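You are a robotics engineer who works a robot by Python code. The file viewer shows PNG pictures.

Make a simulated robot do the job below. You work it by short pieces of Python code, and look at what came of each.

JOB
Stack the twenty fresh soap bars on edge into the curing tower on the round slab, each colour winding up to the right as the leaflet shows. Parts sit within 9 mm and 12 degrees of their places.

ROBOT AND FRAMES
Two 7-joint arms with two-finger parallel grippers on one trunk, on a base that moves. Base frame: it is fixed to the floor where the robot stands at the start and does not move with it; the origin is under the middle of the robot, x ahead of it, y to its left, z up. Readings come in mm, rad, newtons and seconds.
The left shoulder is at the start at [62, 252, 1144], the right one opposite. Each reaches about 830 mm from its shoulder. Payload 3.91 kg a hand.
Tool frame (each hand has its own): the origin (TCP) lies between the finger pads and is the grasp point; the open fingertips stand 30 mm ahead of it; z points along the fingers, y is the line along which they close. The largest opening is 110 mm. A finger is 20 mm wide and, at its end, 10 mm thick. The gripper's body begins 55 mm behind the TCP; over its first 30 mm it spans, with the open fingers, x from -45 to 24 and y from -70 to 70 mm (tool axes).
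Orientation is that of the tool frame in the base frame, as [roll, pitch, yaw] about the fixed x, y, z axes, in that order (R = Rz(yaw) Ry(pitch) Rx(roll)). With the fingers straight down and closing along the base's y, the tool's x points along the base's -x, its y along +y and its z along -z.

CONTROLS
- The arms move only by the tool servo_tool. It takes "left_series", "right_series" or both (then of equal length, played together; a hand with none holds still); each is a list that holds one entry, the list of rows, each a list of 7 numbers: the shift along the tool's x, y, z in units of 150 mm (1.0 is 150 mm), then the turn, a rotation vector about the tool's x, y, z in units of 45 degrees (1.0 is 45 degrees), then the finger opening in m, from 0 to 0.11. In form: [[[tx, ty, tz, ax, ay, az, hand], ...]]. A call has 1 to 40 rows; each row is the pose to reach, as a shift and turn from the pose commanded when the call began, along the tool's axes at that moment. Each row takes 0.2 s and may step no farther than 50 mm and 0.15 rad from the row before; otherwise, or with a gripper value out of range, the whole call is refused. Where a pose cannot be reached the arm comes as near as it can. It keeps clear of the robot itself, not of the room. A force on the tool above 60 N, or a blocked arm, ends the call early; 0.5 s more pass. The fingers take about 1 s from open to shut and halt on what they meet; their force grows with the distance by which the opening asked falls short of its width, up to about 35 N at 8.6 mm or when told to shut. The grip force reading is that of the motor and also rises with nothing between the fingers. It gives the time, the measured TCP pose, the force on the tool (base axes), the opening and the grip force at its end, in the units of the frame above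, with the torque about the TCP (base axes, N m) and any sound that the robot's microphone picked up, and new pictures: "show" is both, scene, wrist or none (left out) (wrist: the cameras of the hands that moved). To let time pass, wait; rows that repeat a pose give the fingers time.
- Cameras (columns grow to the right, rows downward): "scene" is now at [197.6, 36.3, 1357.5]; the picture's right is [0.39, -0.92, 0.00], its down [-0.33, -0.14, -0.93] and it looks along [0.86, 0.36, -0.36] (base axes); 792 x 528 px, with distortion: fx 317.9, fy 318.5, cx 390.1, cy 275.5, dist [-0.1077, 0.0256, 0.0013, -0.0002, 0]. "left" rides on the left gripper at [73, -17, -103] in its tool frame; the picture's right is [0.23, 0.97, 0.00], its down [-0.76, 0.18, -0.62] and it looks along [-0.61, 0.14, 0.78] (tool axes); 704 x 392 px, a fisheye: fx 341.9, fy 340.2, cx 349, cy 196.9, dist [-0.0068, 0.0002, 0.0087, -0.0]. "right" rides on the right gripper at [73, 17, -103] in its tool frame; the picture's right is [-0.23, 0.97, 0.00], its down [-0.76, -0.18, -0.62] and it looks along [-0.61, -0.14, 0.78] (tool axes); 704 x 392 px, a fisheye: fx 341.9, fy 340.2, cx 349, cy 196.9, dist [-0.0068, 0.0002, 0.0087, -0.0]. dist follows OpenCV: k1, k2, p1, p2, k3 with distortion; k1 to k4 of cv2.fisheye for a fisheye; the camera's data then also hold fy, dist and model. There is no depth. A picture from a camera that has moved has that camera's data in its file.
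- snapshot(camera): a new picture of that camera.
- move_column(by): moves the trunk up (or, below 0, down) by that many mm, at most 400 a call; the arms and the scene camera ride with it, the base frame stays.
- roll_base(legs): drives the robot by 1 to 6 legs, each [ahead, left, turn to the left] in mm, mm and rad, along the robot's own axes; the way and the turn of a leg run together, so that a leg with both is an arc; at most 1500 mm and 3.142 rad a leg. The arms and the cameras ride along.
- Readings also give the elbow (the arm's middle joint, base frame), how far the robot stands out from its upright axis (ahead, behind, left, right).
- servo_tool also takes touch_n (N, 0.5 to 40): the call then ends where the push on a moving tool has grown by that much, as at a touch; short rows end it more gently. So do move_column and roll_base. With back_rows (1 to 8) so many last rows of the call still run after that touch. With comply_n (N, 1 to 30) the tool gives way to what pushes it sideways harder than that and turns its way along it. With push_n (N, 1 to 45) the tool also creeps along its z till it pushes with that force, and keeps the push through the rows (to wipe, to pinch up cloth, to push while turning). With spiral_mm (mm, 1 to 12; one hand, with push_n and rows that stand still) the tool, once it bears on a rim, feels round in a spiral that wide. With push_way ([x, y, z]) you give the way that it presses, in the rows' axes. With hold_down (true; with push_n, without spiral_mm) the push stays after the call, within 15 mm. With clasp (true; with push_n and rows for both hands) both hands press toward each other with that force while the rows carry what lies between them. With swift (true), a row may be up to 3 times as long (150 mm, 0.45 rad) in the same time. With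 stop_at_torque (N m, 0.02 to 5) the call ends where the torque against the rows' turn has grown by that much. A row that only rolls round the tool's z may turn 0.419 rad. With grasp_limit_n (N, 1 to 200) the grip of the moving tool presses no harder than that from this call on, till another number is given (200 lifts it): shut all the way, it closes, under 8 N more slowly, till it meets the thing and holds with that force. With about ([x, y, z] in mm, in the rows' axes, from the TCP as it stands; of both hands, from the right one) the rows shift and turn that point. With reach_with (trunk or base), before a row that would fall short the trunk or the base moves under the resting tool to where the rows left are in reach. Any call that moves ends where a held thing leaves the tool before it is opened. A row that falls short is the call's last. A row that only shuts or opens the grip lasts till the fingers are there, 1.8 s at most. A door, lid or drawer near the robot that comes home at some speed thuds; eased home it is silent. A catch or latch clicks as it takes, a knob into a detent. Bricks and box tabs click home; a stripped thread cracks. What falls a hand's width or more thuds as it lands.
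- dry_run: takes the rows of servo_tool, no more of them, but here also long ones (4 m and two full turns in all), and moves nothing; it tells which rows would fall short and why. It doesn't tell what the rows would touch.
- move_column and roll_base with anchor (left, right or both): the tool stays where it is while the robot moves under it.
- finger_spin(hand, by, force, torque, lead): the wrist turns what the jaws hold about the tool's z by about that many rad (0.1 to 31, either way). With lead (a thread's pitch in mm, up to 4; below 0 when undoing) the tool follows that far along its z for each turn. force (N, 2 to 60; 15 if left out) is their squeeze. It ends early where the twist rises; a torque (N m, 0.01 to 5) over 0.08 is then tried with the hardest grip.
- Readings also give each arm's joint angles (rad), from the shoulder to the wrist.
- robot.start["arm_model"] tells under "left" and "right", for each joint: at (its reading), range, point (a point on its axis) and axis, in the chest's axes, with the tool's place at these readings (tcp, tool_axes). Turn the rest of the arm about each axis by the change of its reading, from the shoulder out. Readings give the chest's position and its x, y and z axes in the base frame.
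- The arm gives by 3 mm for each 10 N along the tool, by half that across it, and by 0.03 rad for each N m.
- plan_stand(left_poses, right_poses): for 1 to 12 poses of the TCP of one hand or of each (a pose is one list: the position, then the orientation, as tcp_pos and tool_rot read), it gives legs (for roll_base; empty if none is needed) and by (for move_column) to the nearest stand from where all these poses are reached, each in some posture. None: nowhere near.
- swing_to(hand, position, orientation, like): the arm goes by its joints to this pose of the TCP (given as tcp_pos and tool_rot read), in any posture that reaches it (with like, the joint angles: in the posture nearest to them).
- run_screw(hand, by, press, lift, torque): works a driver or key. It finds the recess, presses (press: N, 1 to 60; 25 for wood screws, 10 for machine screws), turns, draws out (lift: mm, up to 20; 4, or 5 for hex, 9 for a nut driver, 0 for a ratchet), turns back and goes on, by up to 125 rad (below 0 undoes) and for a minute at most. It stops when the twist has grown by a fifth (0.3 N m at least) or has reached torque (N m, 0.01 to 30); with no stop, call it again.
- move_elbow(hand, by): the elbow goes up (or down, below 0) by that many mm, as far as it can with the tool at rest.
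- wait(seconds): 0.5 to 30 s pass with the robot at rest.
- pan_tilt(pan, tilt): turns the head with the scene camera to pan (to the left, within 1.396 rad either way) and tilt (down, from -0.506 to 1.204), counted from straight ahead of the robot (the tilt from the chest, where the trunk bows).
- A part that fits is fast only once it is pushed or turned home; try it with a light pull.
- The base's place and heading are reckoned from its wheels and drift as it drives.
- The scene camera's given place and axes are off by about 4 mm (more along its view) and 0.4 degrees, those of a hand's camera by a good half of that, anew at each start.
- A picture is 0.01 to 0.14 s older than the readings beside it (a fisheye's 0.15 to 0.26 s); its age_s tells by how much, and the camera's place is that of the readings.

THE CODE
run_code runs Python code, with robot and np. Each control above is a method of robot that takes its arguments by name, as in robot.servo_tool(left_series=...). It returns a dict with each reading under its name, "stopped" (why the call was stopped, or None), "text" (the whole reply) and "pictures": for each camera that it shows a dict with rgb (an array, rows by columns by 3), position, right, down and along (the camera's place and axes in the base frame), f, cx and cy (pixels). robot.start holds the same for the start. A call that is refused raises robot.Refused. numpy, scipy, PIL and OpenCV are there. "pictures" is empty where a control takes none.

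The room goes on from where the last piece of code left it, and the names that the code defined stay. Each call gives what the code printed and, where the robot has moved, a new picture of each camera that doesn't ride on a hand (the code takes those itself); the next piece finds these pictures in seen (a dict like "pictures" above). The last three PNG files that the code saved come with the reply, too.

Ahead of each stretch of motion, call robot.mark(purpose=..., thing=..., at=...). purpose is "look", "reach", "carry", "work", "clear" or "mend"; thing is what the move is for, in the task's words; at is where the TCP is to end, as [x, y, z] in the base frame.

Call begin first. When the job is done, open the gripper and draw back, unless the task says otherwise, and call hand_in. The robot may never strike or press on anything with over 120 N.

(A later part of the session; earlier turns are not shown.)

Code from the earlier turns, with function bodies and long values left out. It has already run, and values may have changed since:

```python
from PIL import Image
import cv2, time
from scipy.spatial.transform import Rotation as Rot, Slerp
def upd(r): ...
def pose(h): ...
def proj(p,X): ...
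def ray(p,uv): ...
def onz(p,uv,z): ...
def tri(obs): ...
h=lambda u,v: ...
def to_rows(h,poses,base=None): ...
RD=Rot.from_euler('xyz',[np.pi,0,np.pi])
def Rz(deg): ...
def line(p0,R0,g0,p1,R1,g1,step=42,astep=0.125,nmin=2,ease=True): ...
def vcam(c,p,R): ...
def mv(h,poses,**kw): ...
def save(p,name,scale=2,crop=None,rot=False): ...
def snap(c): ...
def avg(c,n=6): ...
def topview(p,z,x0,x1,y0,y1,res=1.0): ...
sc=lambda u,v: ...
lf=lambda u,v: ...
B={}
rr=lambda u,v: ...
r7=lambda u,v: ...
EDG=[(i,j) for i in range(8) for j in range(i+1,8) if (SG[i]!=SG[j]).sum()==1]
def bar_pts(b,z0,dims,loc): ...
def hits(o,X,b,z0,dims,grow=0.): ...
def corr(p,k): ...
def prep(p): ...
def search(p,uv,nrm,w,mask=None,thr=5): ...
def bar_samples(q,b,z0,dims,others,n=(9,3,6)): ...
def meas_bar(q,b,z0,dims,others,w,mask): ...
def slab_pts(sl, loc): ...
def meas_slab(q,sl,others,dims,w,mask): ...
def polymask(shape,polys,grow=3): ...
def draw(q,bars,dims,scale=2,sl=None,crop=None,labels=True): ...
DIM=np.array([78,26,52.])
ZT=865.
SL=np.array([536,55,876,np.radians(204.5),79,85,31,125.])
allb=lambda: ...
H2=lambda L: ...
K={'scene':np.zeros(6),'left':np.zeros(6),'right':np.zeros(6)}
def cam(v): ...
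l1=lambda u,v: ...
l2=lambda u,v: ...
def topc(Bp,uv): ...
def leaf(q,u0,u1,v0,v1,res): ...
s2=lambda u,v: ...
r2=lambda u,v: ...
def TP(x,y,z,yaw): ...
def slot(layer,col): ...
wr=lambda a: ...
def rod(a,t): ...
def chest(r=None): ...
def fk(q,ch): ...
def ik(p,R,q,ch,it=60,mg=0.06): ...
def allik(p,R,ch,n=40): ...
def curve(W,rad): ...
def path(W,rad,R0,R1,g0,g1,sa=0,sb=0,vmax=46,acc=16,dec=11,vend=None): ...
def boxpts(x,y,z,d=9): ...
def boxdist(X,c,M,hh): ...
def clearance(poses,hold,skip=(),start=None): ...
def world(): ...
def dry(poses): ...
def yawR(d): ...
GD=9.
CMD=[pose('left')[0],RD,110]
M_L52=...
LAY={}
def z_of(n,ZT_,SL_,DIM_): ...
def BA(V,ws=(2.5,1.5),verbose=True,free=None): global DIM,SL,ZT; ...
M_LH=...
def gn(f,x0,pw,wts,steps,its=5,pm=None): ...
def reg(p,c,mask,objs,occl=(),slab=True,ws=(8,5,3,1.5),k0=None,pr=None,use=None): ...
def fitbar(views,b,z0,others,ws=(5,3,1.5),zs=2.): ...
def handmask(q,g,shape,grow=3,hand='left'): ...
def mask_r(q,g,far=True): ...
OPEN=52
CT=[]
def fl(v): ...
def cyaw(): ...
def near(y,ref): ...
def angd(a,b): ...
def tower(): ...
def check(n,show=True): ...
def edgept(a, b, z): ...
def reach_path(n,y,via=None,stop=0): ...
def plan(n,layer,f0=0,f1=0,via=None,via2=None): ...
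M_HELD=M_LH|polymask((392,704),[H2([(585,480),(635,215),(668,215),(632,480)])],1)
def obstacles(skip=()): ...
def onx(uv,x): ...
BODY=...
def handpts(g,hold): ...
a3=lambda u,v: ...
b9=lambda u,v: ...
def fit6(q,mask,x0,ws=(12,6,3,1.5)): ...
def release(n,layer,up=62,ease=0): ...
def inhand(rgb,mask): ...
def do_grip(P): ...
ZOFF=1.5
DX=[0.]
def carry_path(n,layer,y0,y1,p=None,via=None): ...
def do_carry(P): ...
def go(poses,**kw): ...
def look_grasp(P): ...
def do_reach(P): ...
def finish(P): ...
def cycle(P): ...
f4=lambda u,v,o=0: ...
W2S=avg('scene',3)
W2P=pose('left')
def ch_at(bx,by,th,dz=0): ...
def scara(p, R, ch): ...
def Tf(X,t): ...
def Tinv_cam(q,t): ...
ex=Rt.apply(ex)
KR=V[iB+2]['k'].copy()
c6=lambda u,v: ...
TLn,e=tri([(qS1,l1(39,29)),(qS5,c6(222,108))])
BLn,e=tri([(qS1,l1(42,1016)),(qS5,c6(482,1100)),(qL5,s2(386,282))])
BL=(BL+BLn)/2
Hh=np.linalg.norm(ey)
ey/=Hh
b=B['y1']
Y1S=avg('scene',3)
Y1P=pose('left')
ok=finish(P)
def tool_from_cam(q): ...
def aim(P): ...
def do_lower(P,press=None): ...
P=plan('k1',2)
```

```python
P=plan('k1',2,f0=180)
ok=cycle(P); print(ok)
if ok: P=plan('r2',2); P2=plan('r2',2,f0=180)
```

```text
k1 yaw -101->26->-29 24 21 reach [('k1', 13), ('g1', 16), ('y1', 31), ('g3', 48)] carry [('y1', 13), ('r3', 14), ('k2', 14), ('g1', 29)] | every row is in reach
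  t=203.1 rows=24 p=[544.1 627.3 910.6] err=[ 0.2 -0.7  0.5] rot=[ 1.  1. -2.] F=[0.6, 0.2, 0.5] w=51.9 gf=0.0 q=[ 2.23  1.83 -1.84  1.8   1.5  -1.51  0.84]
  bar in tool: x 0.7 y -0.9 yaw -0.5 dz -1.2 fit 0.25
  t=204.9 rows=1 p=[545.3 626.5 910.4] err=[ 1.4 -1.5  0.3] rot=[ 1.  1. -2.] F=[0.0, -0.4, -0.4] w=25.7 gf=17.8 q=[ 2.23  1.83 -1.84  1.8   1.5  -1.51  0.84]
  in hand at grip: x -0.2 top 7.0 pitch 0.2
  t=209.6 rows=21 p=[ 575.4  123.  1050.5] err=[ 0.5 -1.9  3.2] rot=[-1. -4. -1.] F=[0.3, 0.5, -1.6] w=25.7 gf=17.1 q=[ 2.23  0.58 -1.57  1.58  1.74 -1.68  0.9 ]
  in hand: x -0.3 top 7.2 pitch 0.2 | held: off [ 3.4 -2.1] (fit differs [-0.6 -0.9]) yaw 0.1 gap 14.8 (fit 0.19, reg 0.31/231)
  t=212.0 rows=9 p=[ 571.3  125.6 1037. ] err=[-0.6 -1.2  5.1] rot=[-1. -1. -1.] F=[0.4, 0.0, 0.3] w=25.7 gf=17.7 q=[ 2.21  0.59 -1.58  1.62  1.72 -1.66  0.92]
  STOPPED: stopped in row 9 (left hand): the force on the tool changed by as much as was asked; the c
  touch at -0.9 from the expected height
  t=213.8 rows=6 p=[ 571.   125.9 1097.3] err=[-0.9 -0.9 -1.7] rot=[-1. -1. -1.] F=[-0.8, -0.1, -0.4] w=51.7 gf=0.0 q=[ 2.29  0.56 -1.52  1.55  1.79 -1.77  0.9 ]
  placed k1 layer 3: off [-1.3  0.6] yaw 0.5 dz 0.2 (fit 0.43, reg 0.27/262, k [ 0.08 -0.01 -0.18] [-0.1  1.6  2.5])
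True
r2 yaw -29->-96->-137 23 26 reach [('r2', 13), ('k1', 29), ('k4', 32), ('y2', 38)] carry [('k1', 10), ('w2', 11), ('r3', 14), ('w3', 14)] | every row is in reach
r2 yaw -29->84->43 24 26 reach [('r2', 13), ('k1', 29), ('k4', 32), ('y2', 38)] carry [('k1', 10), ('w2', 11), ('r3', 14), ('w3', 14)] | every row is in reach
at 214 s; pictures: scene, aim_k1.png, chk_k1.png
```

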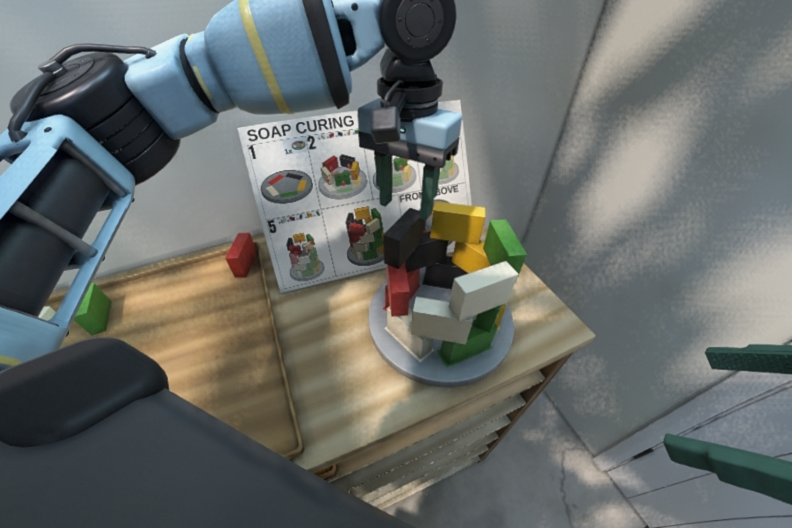

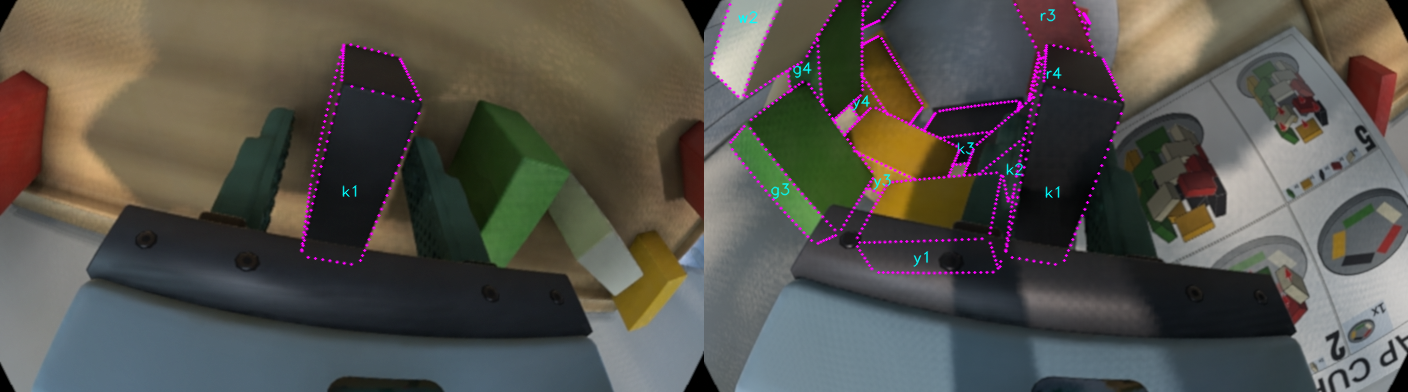

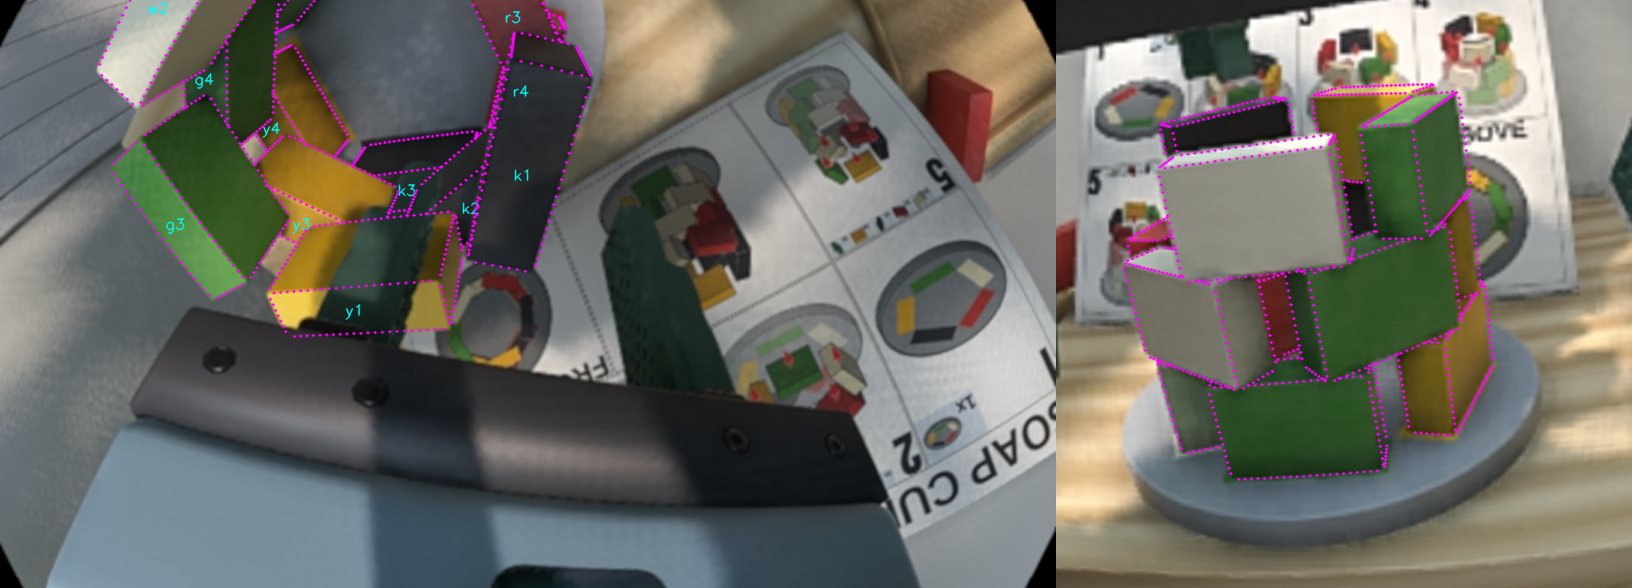

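```python
BIAS=np.array([-2.,.8])
def carry_path(n,layer,y0,y1,p=None,via=None):
    s=slot(layer,n[0]).copy(); zp=SL[2]+54*(layer+1)-GD+ZOFF+max(0,layer-1)*1.3
    if p is None: p=CMD[0]; s[:2]+=BIAS-yawR(y1).apply([DX[0],0,0])[:2]
    zh=zp+54+30 if any(l==layer for l in LAY.values()) else max(zp+50,1005); zl=1015 if zh<1030 else 1030
    W=[p,[p[0],p[1],zl]]; rad=[(36,70)]
    if via is not None: W.append(via); rad.append((90,90))
    if zh>1030: W.append(edgept(s[:2],p[:2] if via is None else np.array(via[:2]),zh)); rad.append((60,60))
    W+=[[s[0],s[1],zh],[s[0],s[1],zp+14]]; rad.append((55,28))
    return path(W,rad,yawR(y0),yawR(y1),0,0,76,min(75,zh-zp),acc=13)
P=plan('r2',2,f0=180)
ok=cycle(P); print(ok)
```

```text
r2 yaw -29->84->43 24 26 reach [('r2', 13), ('k1', 29), ('k4', 32), ('y2', 38)] carry [('k1', 10), ('w2', 11), ('r3', 16), ('w3', 16)] | every row is in reach
  t=218.9 rows=24 p=[382.7 840.  906.9] err=[ 1.1 -0.6 -3.2] rot=[-2.  1. -3.] F=[-0.6, -0.1, -0.8] w=51.7 gf=0.1 q=[ 2.03  2.26 -1.71  1.54  1.57 -1.43  1.15]
  bar in tool: x 0.5 y -1.1 yaw 0.3 dz 0.9 fit 0.32
  t=220.6 rows=1 p=[382.4 839.8 907.1] err=[ 0.8 -0.8 -3. ] rot=[-2.  1. -3.] F=[0.3, -0.6, 1.0] w=25.8 gf=17.7 q=[ 2.03  2.26 -1.71  1.54  1.57 -1.43  1.15]
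  in hand at grip: x -0.2 top 13.3 pitch -0.1
  t=226.1 rows=26 p=[ 483.9  115.3 1048.3] err=[ 0.4 -0.9 -1.3] rot=[-4.  3. -2.] F=[0.3, 0.0, -1.9] w=25.7 gf=16.8 q=[ 2.23  0.58 -1.53  1.88  1.78 -1.66  2.45]
  in hand: x 0.1 top 11.6 pitch 0.2 | held: off [-0.2  0.3] (fit differs [ 0.7 -0.8]) yaw 0.2 gap 19.1 (fit 0.24, reg 0.33/245)
  t=228.0 rows=8 p=[ 482.7  115.2 1030.8] err=[-1.  -0.7  3.7] rot=[-2.  2. -2.] F=[0.2, -0.2, -0.1] w=25.7 gf=17.9 q=[ 2.21  0.59 -1.54  1.9   1.75 -1.64  2.46]
  STOPPED: stopped in row 6 (left hand): the force on the tool changed by as much as was asked; the c
  touch at -2.3 from the expected height
  t=229.9 rows=6 p=[ 483.4  113.5 1093.8] err=[-0.3 -2.4  1. ] rot=[-2.  2. -2.] F=[0.2, -0.4, -0.3] w=51.7 gf=0.0 q=[ 2.29  0.56 -1.47  1.83  1.85 -1.74  2.44]
  placed r2 layer 3: off [-0.4 -0.5] yaw 0.1 dz 0.7 (fit 0.29, reg 0.30/243, k [ 0.05  0.09 -0.09] [-2.1 -1.3  0.9])
True
at 230 s; pictures: scene, aim_r2.png, chk_r2.png
```

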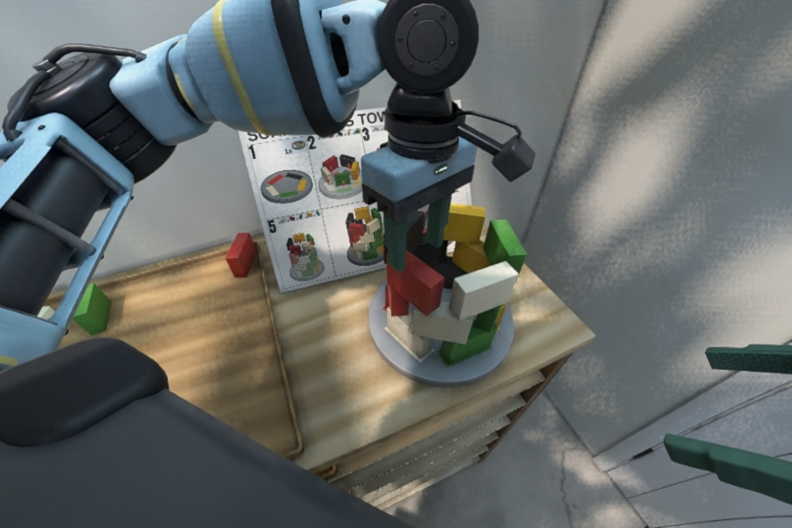

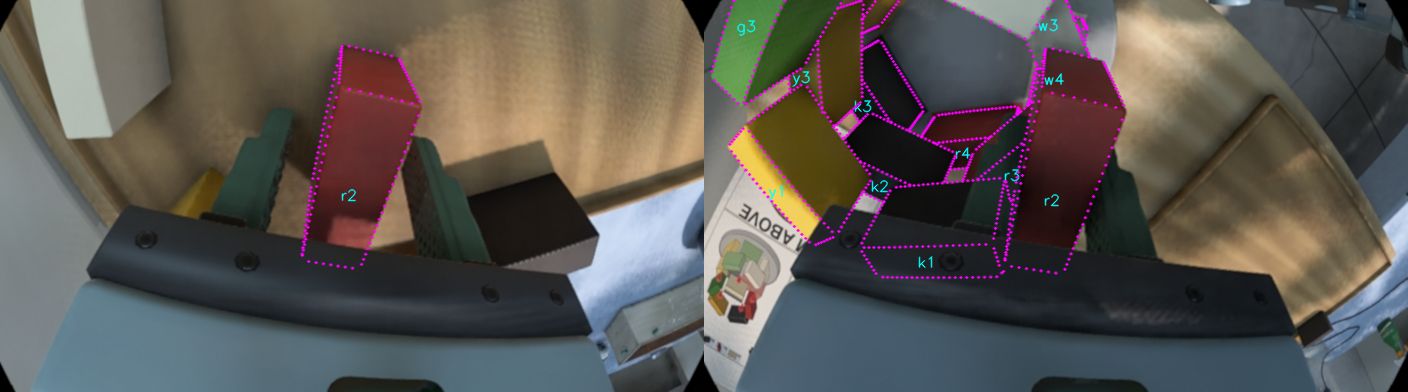

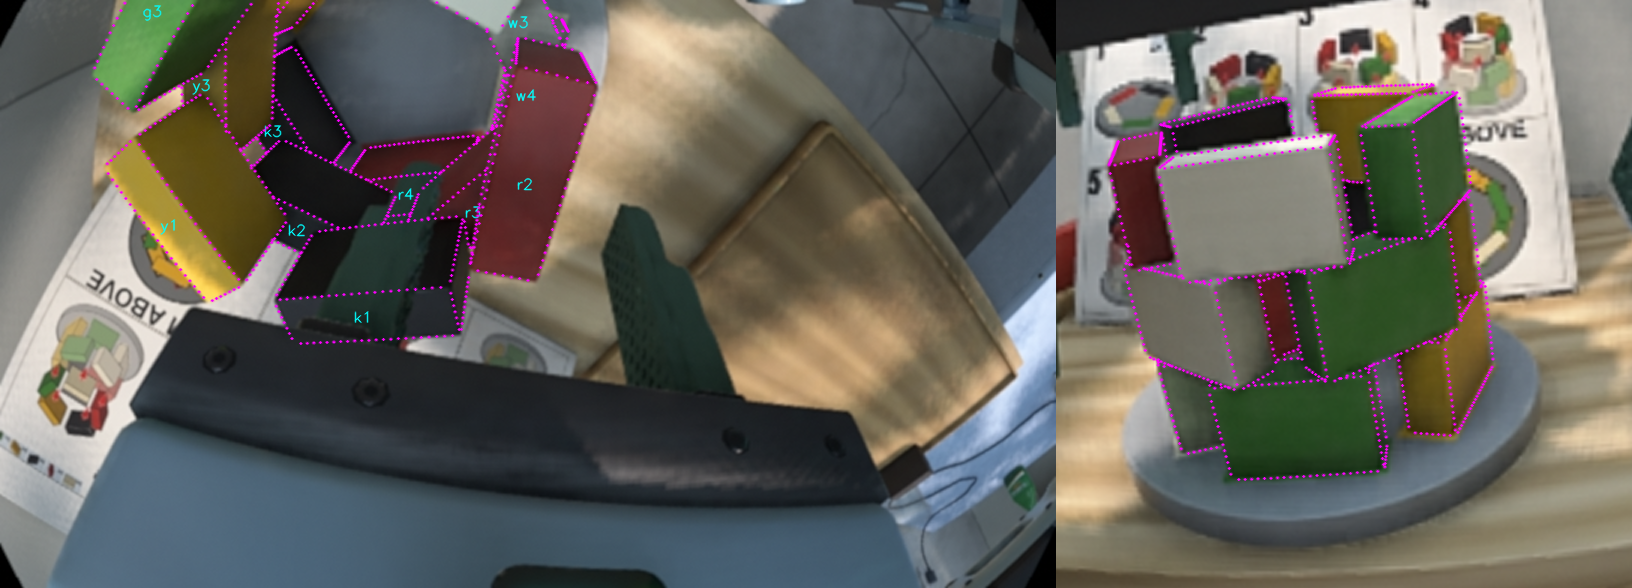

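```python
def wire(im,q,p,R,boxes,scale):
    for bx,col in boxes:
        C=np.array([[a,b,c] for a in bx[0] for b in bx[1] for c in bx[2]],float)
        for i,j in EDG:
            X=p+R.apply(C[i]+(C[j]-C[i])*np.linspace(0,1,8)[:,None]); u=(proj(q,X)+.5)*scale-.5
            cv2.polylines(im,[np.round(u).astype(np.int32)],False,col,1,cv2.LINE_AA)
    return im
BX=[(((-24,24),(-57,57),(-115,-55)),(255,0,255)),(((-46,-24),(-25,25),(-115,-65)),(255,255,0)),(((62,105),(-40,5),(-140,-95)),(0,255,0)),(((-38,38),(-38,38),(-230,-115)),(255,128,0))]
SCn=avg('scene',3); outs=[]
for S_,(p,R) in [(SCn,pose('left')),(Y1S,Y1P),(W2S,W2P)]:
    q=corr(S_,K['scene']); sc_=3; im=cv2.resize(S_['rgb'],None,fx=sc_,fy=sc_,interpolation=cv2.INTER_CUBIC); im=wire(im,q,p,R,BX,sc_)
    u=proj(q,p+R.apply([15,0,-100]))[0]*sc_; x0=int(np.clip(u[0]-280,0,im.shape[1]-560)); y0=int(np.clip(u[1]-420,0,im.shape[0]-800)); outs.append(im[y0:y0+800,x0:x0+560])
Image.fromarray(np.hstack(outs)).save('a.png')
```

```text
at 230 s; pictures: a.png
```

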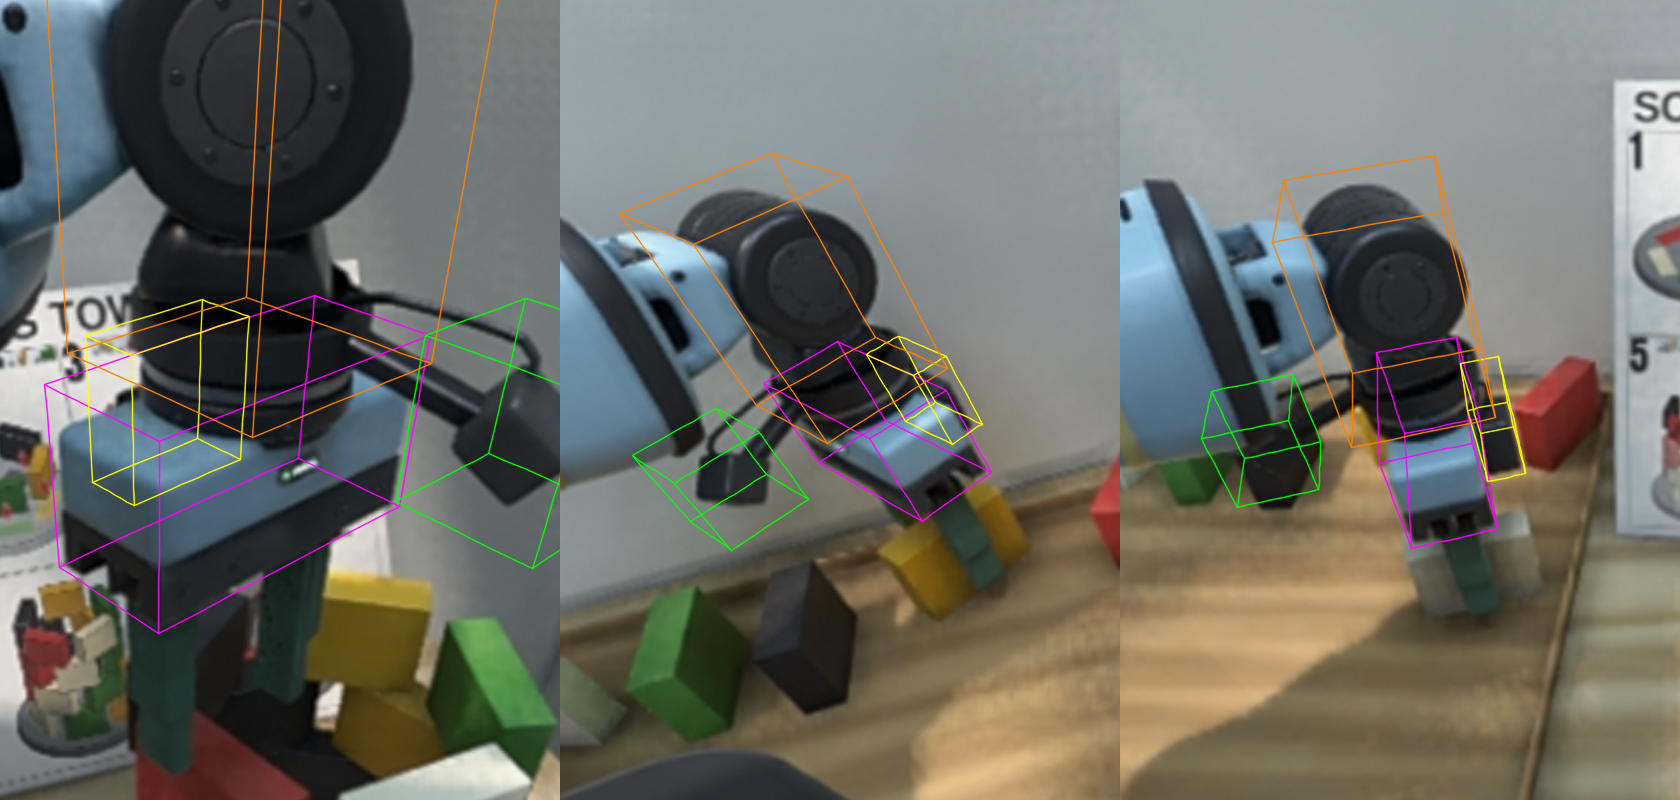

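```python
def cyl(r,z0,z1): return np.array([[r*np.cos(a),r*np.sin(a),z] for a in np.linspace(0,6.28,28) for z in np.arange(z0,z1+1,6)])
BODY0=BODY
BODY=np.vstack([boxpts((-24,24),(-56,56),(-104,-55),5),boxpts((-46,-24),(-26,26),(-115,-62),6),boxpts((58,100),(-40,5),(-135,-88),7),boxpts((30,60),(-25,5),(-150,-105),7),cyl(34,-150,-104),cyl(50,-226,-154)])
b=B['r1']; yb=np.degrees(b[2]); print(b[:2],yb)
def Rt_(yaw,tilt): return Rz(yaw)*Rot.from_euler('y',-tilt,degrees=True)*RD
for tilt in (0,10,20,30):
    for dx in (0,-10,10):
        R=Rt_(yb,tilt); p=np.r_[b[:2],ZT+54-GD]+Rz(yb).apply([dx,0,0])
        at=clearance([(p,R,48)],False,['r1'])[:2]
        up=clearance([(p+[0,0,d],R,48) for d in (0,30,60)],False,['r1'])[:1]
        back=clearance([(p+[0,0,0],R,48),(p+[0,0,15],R,48),(p+Rz(yb).apply([-60,0,40]),R,48),(p+Rz(yb).apply([-120,0,60]),R,48)],False,['r1'])[:1]
        print(tilt,dx,at,'up',up,'back',back)
```

```text
[668.21609312 451.90417256] 1.9220417895879625
0 0 [('leaflet', 6), ('wall', 54)] up [('leaflet', 0)] back [('leaflet', 4)]
0 -10 [('leaflet', 6), ('wall', 63)] up [('leaflet', 4)] back [('leaflet', 4)]
0 10 [('leaflet', 6), ('wall', 45)] up [('leaflet', -2)] back [('leaflet', 4)]
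10 0 [('leaflet', 6), ('wall', 64)] up [('leaflet', 4)] back [('leaflet', 6)]
10 -10 [('leaflet', 9), ('wall', 74)] up [('leaflet', 7)] back [('leaflet', 8)]
10 10 [('leaflet', 6), ('wall', 55)] up [('leaflet', 1)] back [('leaflet', 3)]
20 0 [('leaflet', 10), ('wall', 75)] up [('leaflet', 7)] back [('leaflet', 9)]
20 -10 [('leaflet', 12), ('wall', 84)] up [('leaflet', 10)] back [('leaflet', 11)]
20 10 [('leaflet', 8), ('wall', 66)] up [('leaflet', 4)] back [('leaflet', 7)]
30 0 [('leaflet', 13), ('wall', 71)] up [('leaflet', 10)] back [('leaflet', 11)]
30 -10 [('leaflet', 14), ('wall', 81)] up [('leaflet', 14)] back [('leaflet', 14)]
30 10 [('leaflet', 11), ('wall', 62)] up [('leaflet', 7)] back [('leaflet', 10)]
at 230 s; pictures: none, as the robot has not moved
```

```python
P=plan('g1',3)
```

```text
g1 yaw 43->28->43 20 24 reach [('g1', 13), ('w1', 15), ('r2', 23), ('k1', 37)] carry [('y1', 17), ('g3', 17), ('w1', 28), ('k1', 51)] | every row is in reach
at 230 s; pictures: scene
```

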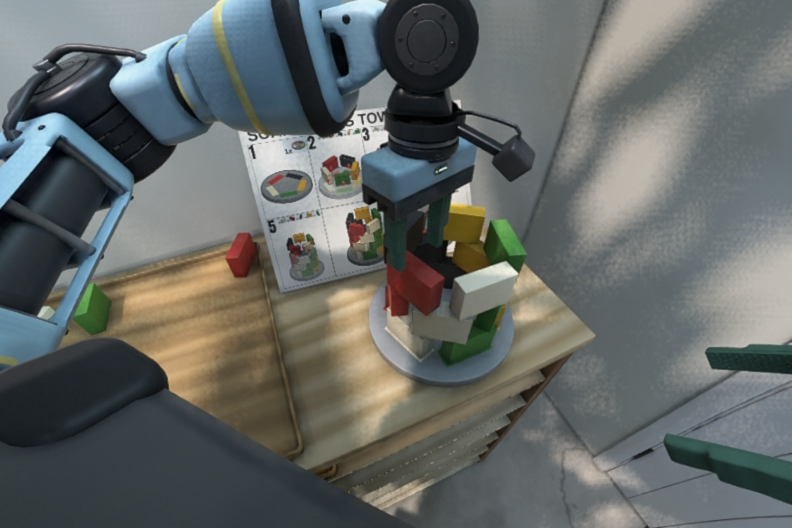

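```python
s=slot(3,'g'); print(dry([(np.r_[s[:2],1140],yawR(43),52),(np.r_[s[:2],1095],yawR(43),52),(np.r_[s[:2],1172],yawR(43),52)]))
ok=cycle(P); print(ok)
if ok: P=plan('w1',3); P2=plan('w1',3,f1=-180)
```

```text
every row is in reach
  t=234.3 rows=20 p=[521.5 693.2 911.3] err=[ 1.1 -1.4  1.2] rot=[-0. -5.  5.] F=[0.2, -0.4, 0.2] w=51.7 gf=0.0 q=[ 2.12  1.94 -1.74  1.71  1.53 -1.49  0.66]
  bar in tool: x 0.3 y -0.6 yaw -0.6 dz 0.0 fit 0.28
  t=235.8 rows=1 p=[521.5 693.2 911.3] err=[ 1.1 -1.4  1.2] rot=[ 1. -5. -4.] F=[-0.8, -0.8, -0.1] w=25.6 gf=17.5 q=[ 2.12  1.94 -1.74  1.71  1.53 -1.48  0.66]
  in hand at grip: x 0.7 top 5.1 pitch 0.4
  t=240.9 rows=24 p=[ 587.     3.1 1106.6] err=[ 0.3 -0.3  1.7] rot=[-6.  1. -5.] F=[0.8, 0.5, -1.6] w=25.7 gf=17.7 q=[ 2.31  0.16 -1.58  1.03  1.8  -1.74  2.03]
  in hand: x -0.2 top 9.5 pitch 0.3 | held: off [-0.7  0.1] (fit differs [ 1. -1.]) yaw -0.2 gap 18.9 (fit 0.29, reg 0.34/295)
  t=243.1 rows=8 p=[ 586.3    1.7 1090.7] err=[-1.  -1.7  5.9] rot=[-5. -0. -5.] F=[-0.6, -0.1, -0.2] w=25.7 gf=17.5 q=[ 2.28  0.17 -1.59  1.05  1.78 -1.72  2.04]
  STOPPED: stopped in row 8 (left hand): the force on the tool changed by as much as was asked; the c
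  touch at -0.1 from the expected height
  t=244.9 rows=6 p=[ 588.1    3.7 1151.8] err=[ 0.8  0.3 -0.9] rot=[-6.  1. -5.] F=[-0.3, -0.7, 0.5] w=51.7 gf=0.1 q=[ 2.37  0.11 -1.53  0.92  1.8  -1.83  1.98]
  placed g1 layer 4: off [ 1.3 -0.6] yaw -0.3 dz 0.4 (fit 0.29, reg 0.35/323, k [ 0.08  0.16 -0.05] [-3.1 -0.5  1.6])
True
w1 yaw 43->94->151 24 28 reach [('w1', 13), ('g1', 27), ('y2', 67), ('wall', 72)] carry [('g1', 13), ('w2', 17), ('g3', 17), ('y2', 50)] | left hand would fall short: row 20, 21, 22, 23, 24, 25, 26 (row 20: joint 2, 7 at its end (1 is at the shoulder); short by 23.0 mm and 0.035 rad; another posture of the arm reaches the last pose; with reach_with the robot looks for a place from which the rows are in reach)
w1 yaw 43->94->-29 24 29 reach [('w1', 13), ('g1', 27), ('y2', 67), ('wall', 72)] carry [('g1', 13), ('w2', 17), ('g3', 17), ('y2', 50)] | every row is in reach
at 245 s; pictures: scene, aim_g1.png, chk_g1.png
```

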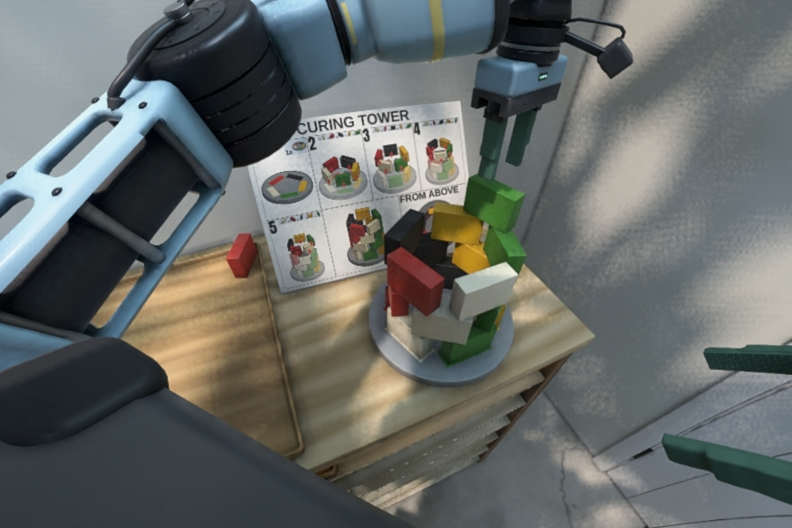

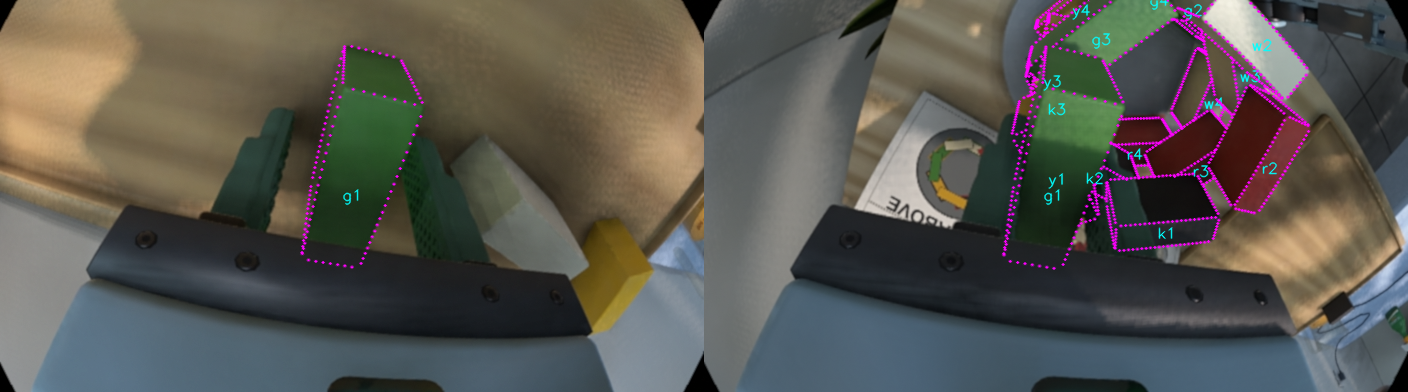

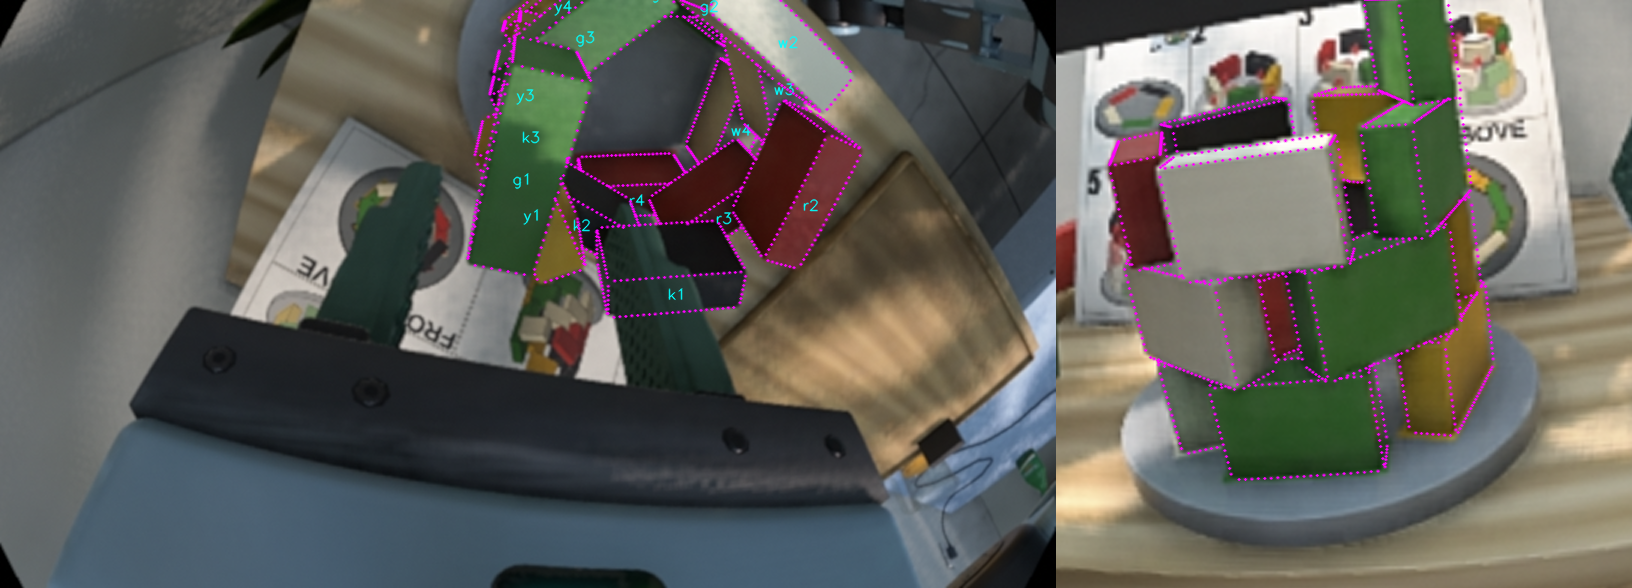

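```python
P=P2
ok=cycle(P); print(ok)
```

```text
t=250.2 rows=24 p=[487.2 786.7 907.6] err=[-0.4 -0.1 -2.5] rot=[-4.  1.  1.] F=[0.2, 0.2, -0.5] w=51.7 gf=0.0 q=[ 2.01  2.   -1.7   1.48  1.6  -1.42  1.52]
  bar in tool: x 0.7 y -0.7 yaw 0.1 dz 0.4 fit 0.24
  t=251.6 rows=1 p=[487.2 786.4 907.4] err=[-0.4 -0.4 -2.7] rot=[-4.  1.  1.] F=[-0.3, 0.2, 0.2] w=25.7 gf=17.1 q=[ 2.    2.   -1.7   1.48  1.6  -1.42  1.52]
  in hand at grip: x -1.9 top 16.0 pitch -0.1
  t=258.2 rows=29 p=[ 496.6   -8.  1103.4] err=[-1.2 -0.6 -1.5] rot=[-5. -4. -2.] F=[-0.3, -0.4, -0.8] w=25.9 gf=17.4 q=[ 2.36  0.2  -1.58  1.38  1.87 -1.68  1.08]
  in hand: x 0.2 top 4.5 pitch -0.6 | held: off [-0.4 -0. ] (fit differs [-0.2  0.4]) yaw 0.1 gap 10.2 (fit 0.54, reg 0.32/276)
  t=260.4 rows=8 p=[ 498.    -8.5 1091.3] err=[-0.1 -1.1  1. ] rot=[-5. -4. -2.] F=[0.6, 0.4, 0.6] w=25.9 gf=17.5 q=[ 2.34  0.2  -1.59  1.38  1.86 -1.66  1.08]
  STOPPED: stopped in row 8 (left hand): the force on the tool changed by as much as was asked; the c
  touch at -5.0 from the expected height
CHECK lower
False
at 260 s; pictures: scene, aim_w1.png
```

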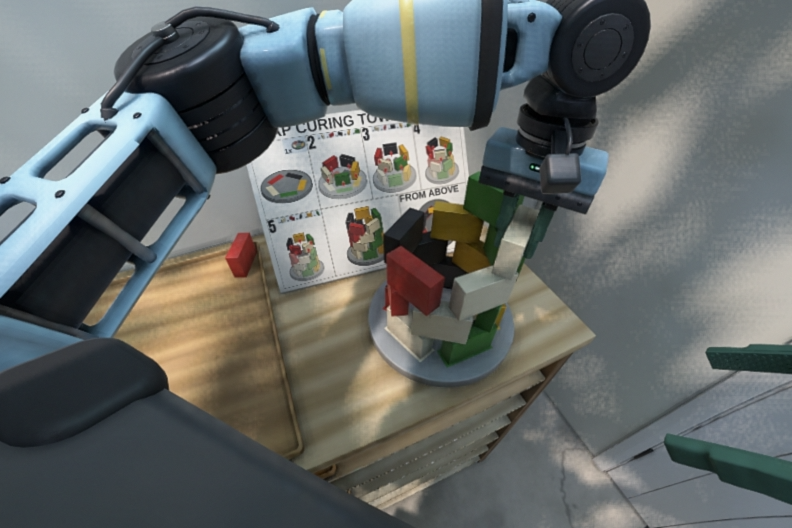

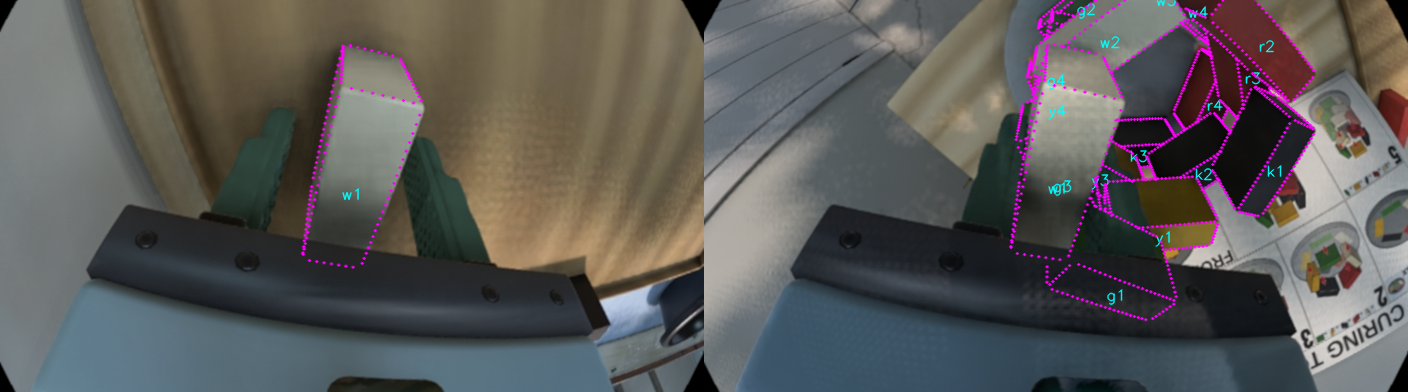

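```python
PR=avg('right',3); prep(PR); qR=corr(PR,K['right']+KR); w=tower(); w['w1']=(slot(3,'w'),z_of('g1',ZT,SL,DIM))
im=draw(qR,w,DIM,5,None,(250,90,460,270),False)[::-1,::-1]; raw=cv2.resize(PR['rgb'][90:270,250:460],None,fx=3.5,fy=3.5,interpolation=cv2.INTER_CUBIC)[::-1,::-1]
Image.fromarray(np.hstack([cv2.resize(im,raw.shape[1::-1]),raw])).save('b.png')
```

```text
at 260 s; pictures: b.png
```

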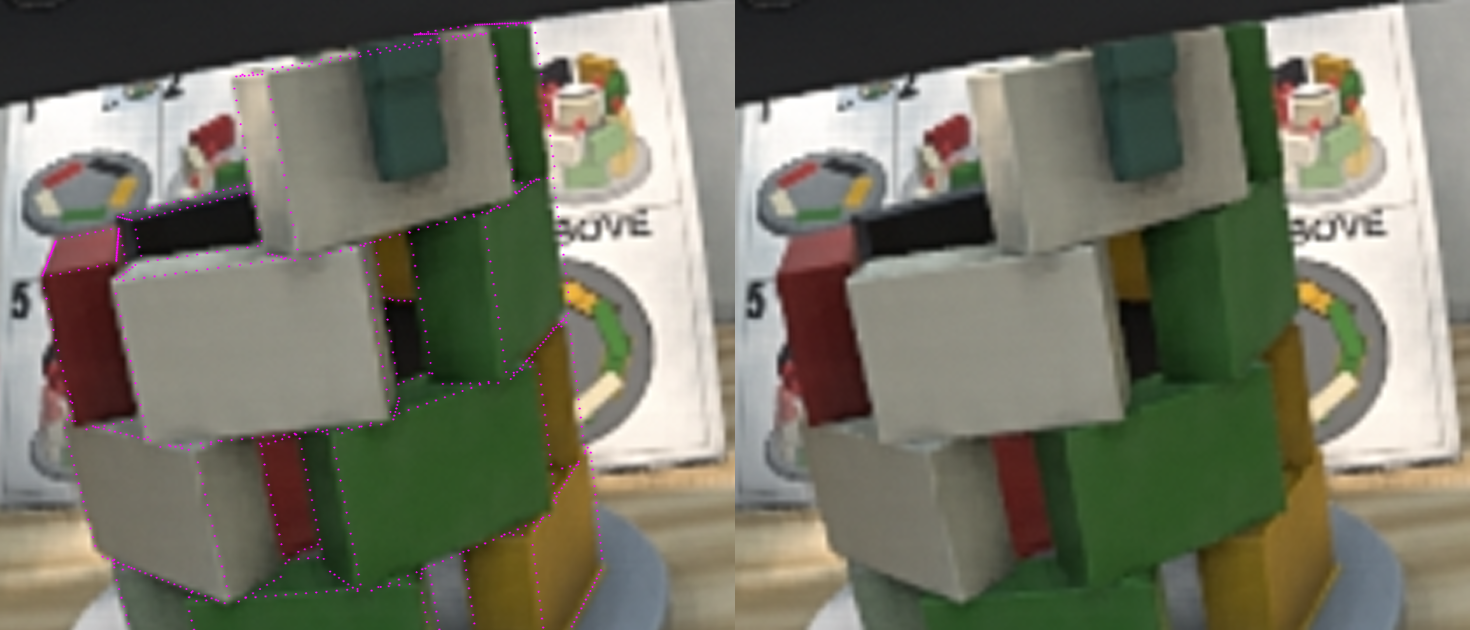

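```python
release('w1',3); check('w1')
CMD[1]=Rot.from_rotvec([-.004,-.001,-.002])*CMD[1]
RD0=RD; TILT=25; RDT=Rot.from_euler('y',-TILT,degrees=True)*RD0
b=B['r1']; yb=np.degrees(b[2]); Rg=Rz(yb)*RDT; zt=Rg.apply([0,0,1]); lf_=Rz(yb).apply([0,1,0])
pg=np.r_[b[:2],ZT+54-GD]+Rz(yb).apply([-8,0,0]); pre=pg-55*zt+8*lf_; pre2=pre-70*zt+22*lf_
p=CMD[0]; zh=p[2]+14
pa=path([p,[p[0],p[1],zh],edgept(p[:2],pre2[:2],zh),pre2+[-25,-30,0],pre],[(14,30),(70,70),(110,50)],CMD[1],Rg,OPEN,OPEN,40,75)
print(len(pa),clearance(pa,False),clearance(pa[-1:],False)); 
pin=path([pre,pg+3*lf_],[],Rg,Rg,OPEN,OPEN)
print(clearance(pin,False))
s=slot(3,'r'); y1=np.degrees(s[2])-180; Rp=Rz(y1)*RDT; zp=SL[2]+54*4-GD+ZOFF+2.6; pp=np.r_[s[:2]+BIAS,zp]+Rz(y1).apply([-8,0,0])
def carry_r1(p0,pp):
    zh=zp+54+30; a=p0+[0,0,8]; c=p0+Rz(yb).apply([-95,45,95])
    return path([p0,a+Rz(yb).apply([-3,3,6]),c,edgept(pp[:2],c[:2],zh),[pp[0],pp[1],zh],pp+[0,0,14]],[(8,14),(60,90),(60,60),(55,28)],Rg,Rp,0,0,110,75,acc=11)
pc=carry_r1(pg,pp)
_hp=handpts
def handpts(g,hold):
    X=_hp(g,False)
    if hold: X=np.vstack([X,RD.inv().apply(boxpts((-39+HX,39+HX),(-13,13),(GD-54,GD),5))])
    return X
HX=8; RD=RDT
print(len(pc),clearance(pc,True,['r1'],start=(pg,Rg,0)))
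full=pa+pin+pc; print(dry(full[1::2]+[full[-1],(pp+[0,0,76],Rp,52)]))
RD=RD0; HX=0
```

```text
t=262.2 rows=6 p=[ 500.1   -9.5 1154.1] err=[ 2.  -2.1  0.8] rot=[-4. -2. -2.] F=[-0.6, 0.5, -0.1] w=51.7 gf=0.0 q=[ 2.42  0.16 -1.52  1.26  1.91 -1.78  1.03]
  placed w1 layer 4: off [ 0.  -0.7] yaw 0.2 dz 1.2 (fit 0.35, reg 0.29/312, k [-0.01  0.06 -0.14] [-0.2  1.   2. ])
17 [('r1', 11), ('w1', 34), ('leaflet', 37), ('g1', 53)] [('r1', 11), ('leaflet', 37), ('wall', 98), ('right hand', 526)]
[('r1', 6), ('leaflet', 16), ('wall', 79), ('right hand', 527)]
24 [('leaflet', 13), ('w1', 14), ('r2', 17), ('w2', 17)]
every row is in reach
at 262 s; pictures: scene, chk_w1.png
```

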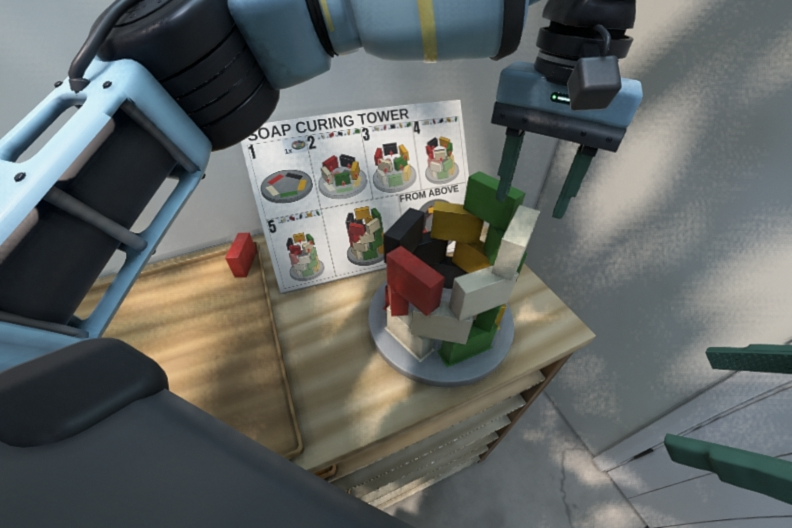

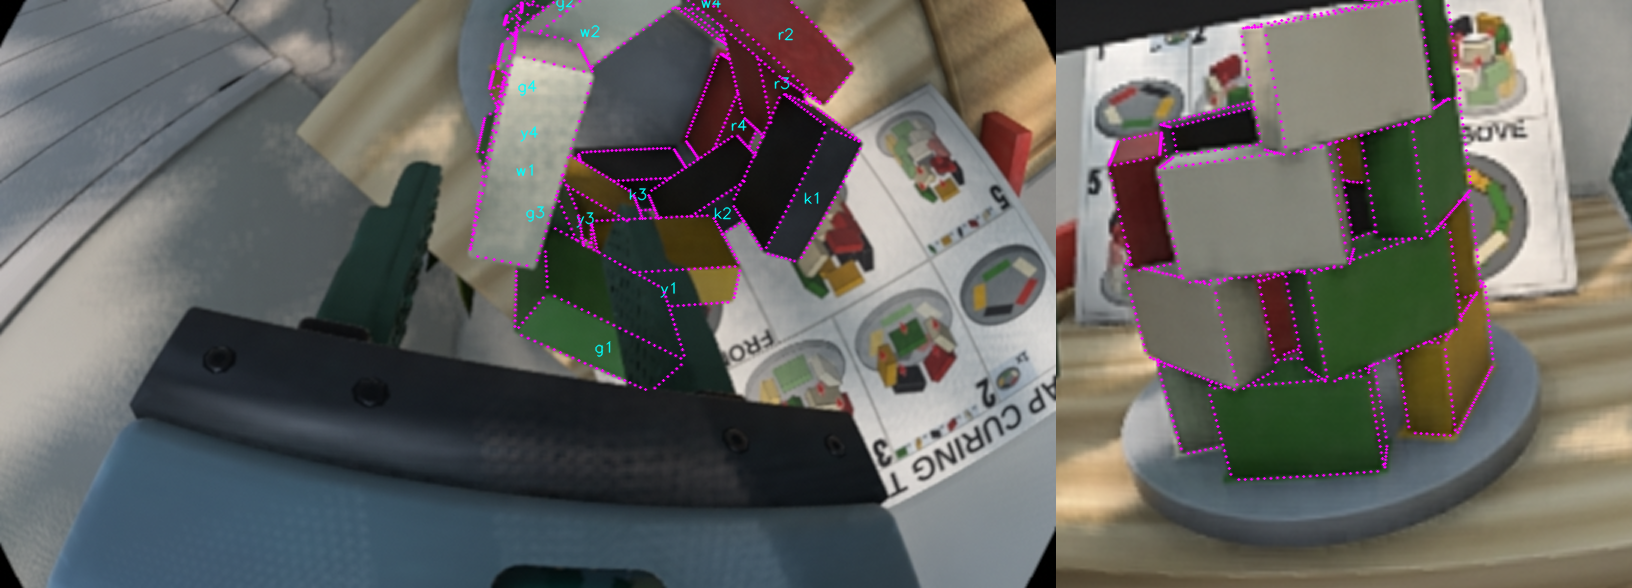

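```python
pre=pg-57*zt+3*lf_
pa=path([p,[p[0],p[1],zh],edgept(p[:2],pre2[:2],zh),pre2+[-25,-30,0],pre],[(14,30),(70,70),(110,50)],CMD[1],Rg,OPEN,OPEN,40,75)
print(clearance(pa,False),dry(pa))
robot.mark(purpose='reach',thing='red soap bar',at=fl(pg))
r=go(pa)
PL=avg('left',3); prep(PL); q=dict(PL); q.update({k:v for k,v in vcam('left',CMD[0],CMD[1]).items() if k in('position','right','down','along')}); q=corr(q,K['left'])
x,med,sd=fitbar([(q,M_L52,1)],B['r1'],ZT,[],ws=(10,6,3,1.5),zs=.7); print(x[:2]-B['r1'][:2],angd(x[2],B['r1'][2]),x[3]-ZT,med)
im=draw(q,{'r1':(x[:3],x[3])},DIM,2)
for u in proj(q,[BL+ey*h_+np.r_[x[:2]-B['r1'][:2],0] for h_ in np.arange(0,200,8)]): cv2.circle(im,(int(u[0]*2),int(u[1]*2)),2,(255,255,0),-1)
Image.fromarray(im).save('a.png'); save(avg('scene',2),'b',4,crop=(100,60,360,330))
```

```text
[('r1', 15), ('leaflet', 33), ('w1', 34), ('g1', 53)] every row is in reach
  t=266.1 rows=17 p=[634.4 453.2 962.3] err=[-1.6 -0.6  0.6] rot=[ 5.  2. -4.] F=[0.8, -0.4, 0.5] w=51.7 gf=0.1 q=[ 2.17  1.52 -1.73  2.03  1.2  -1.3   0.99]
[ 1.4796284 -1.1144381] -0.04488667123382584 -0.5246903008500112 0.3619107508912451
at 266 s; pictures: scene, a.png, b.png
```

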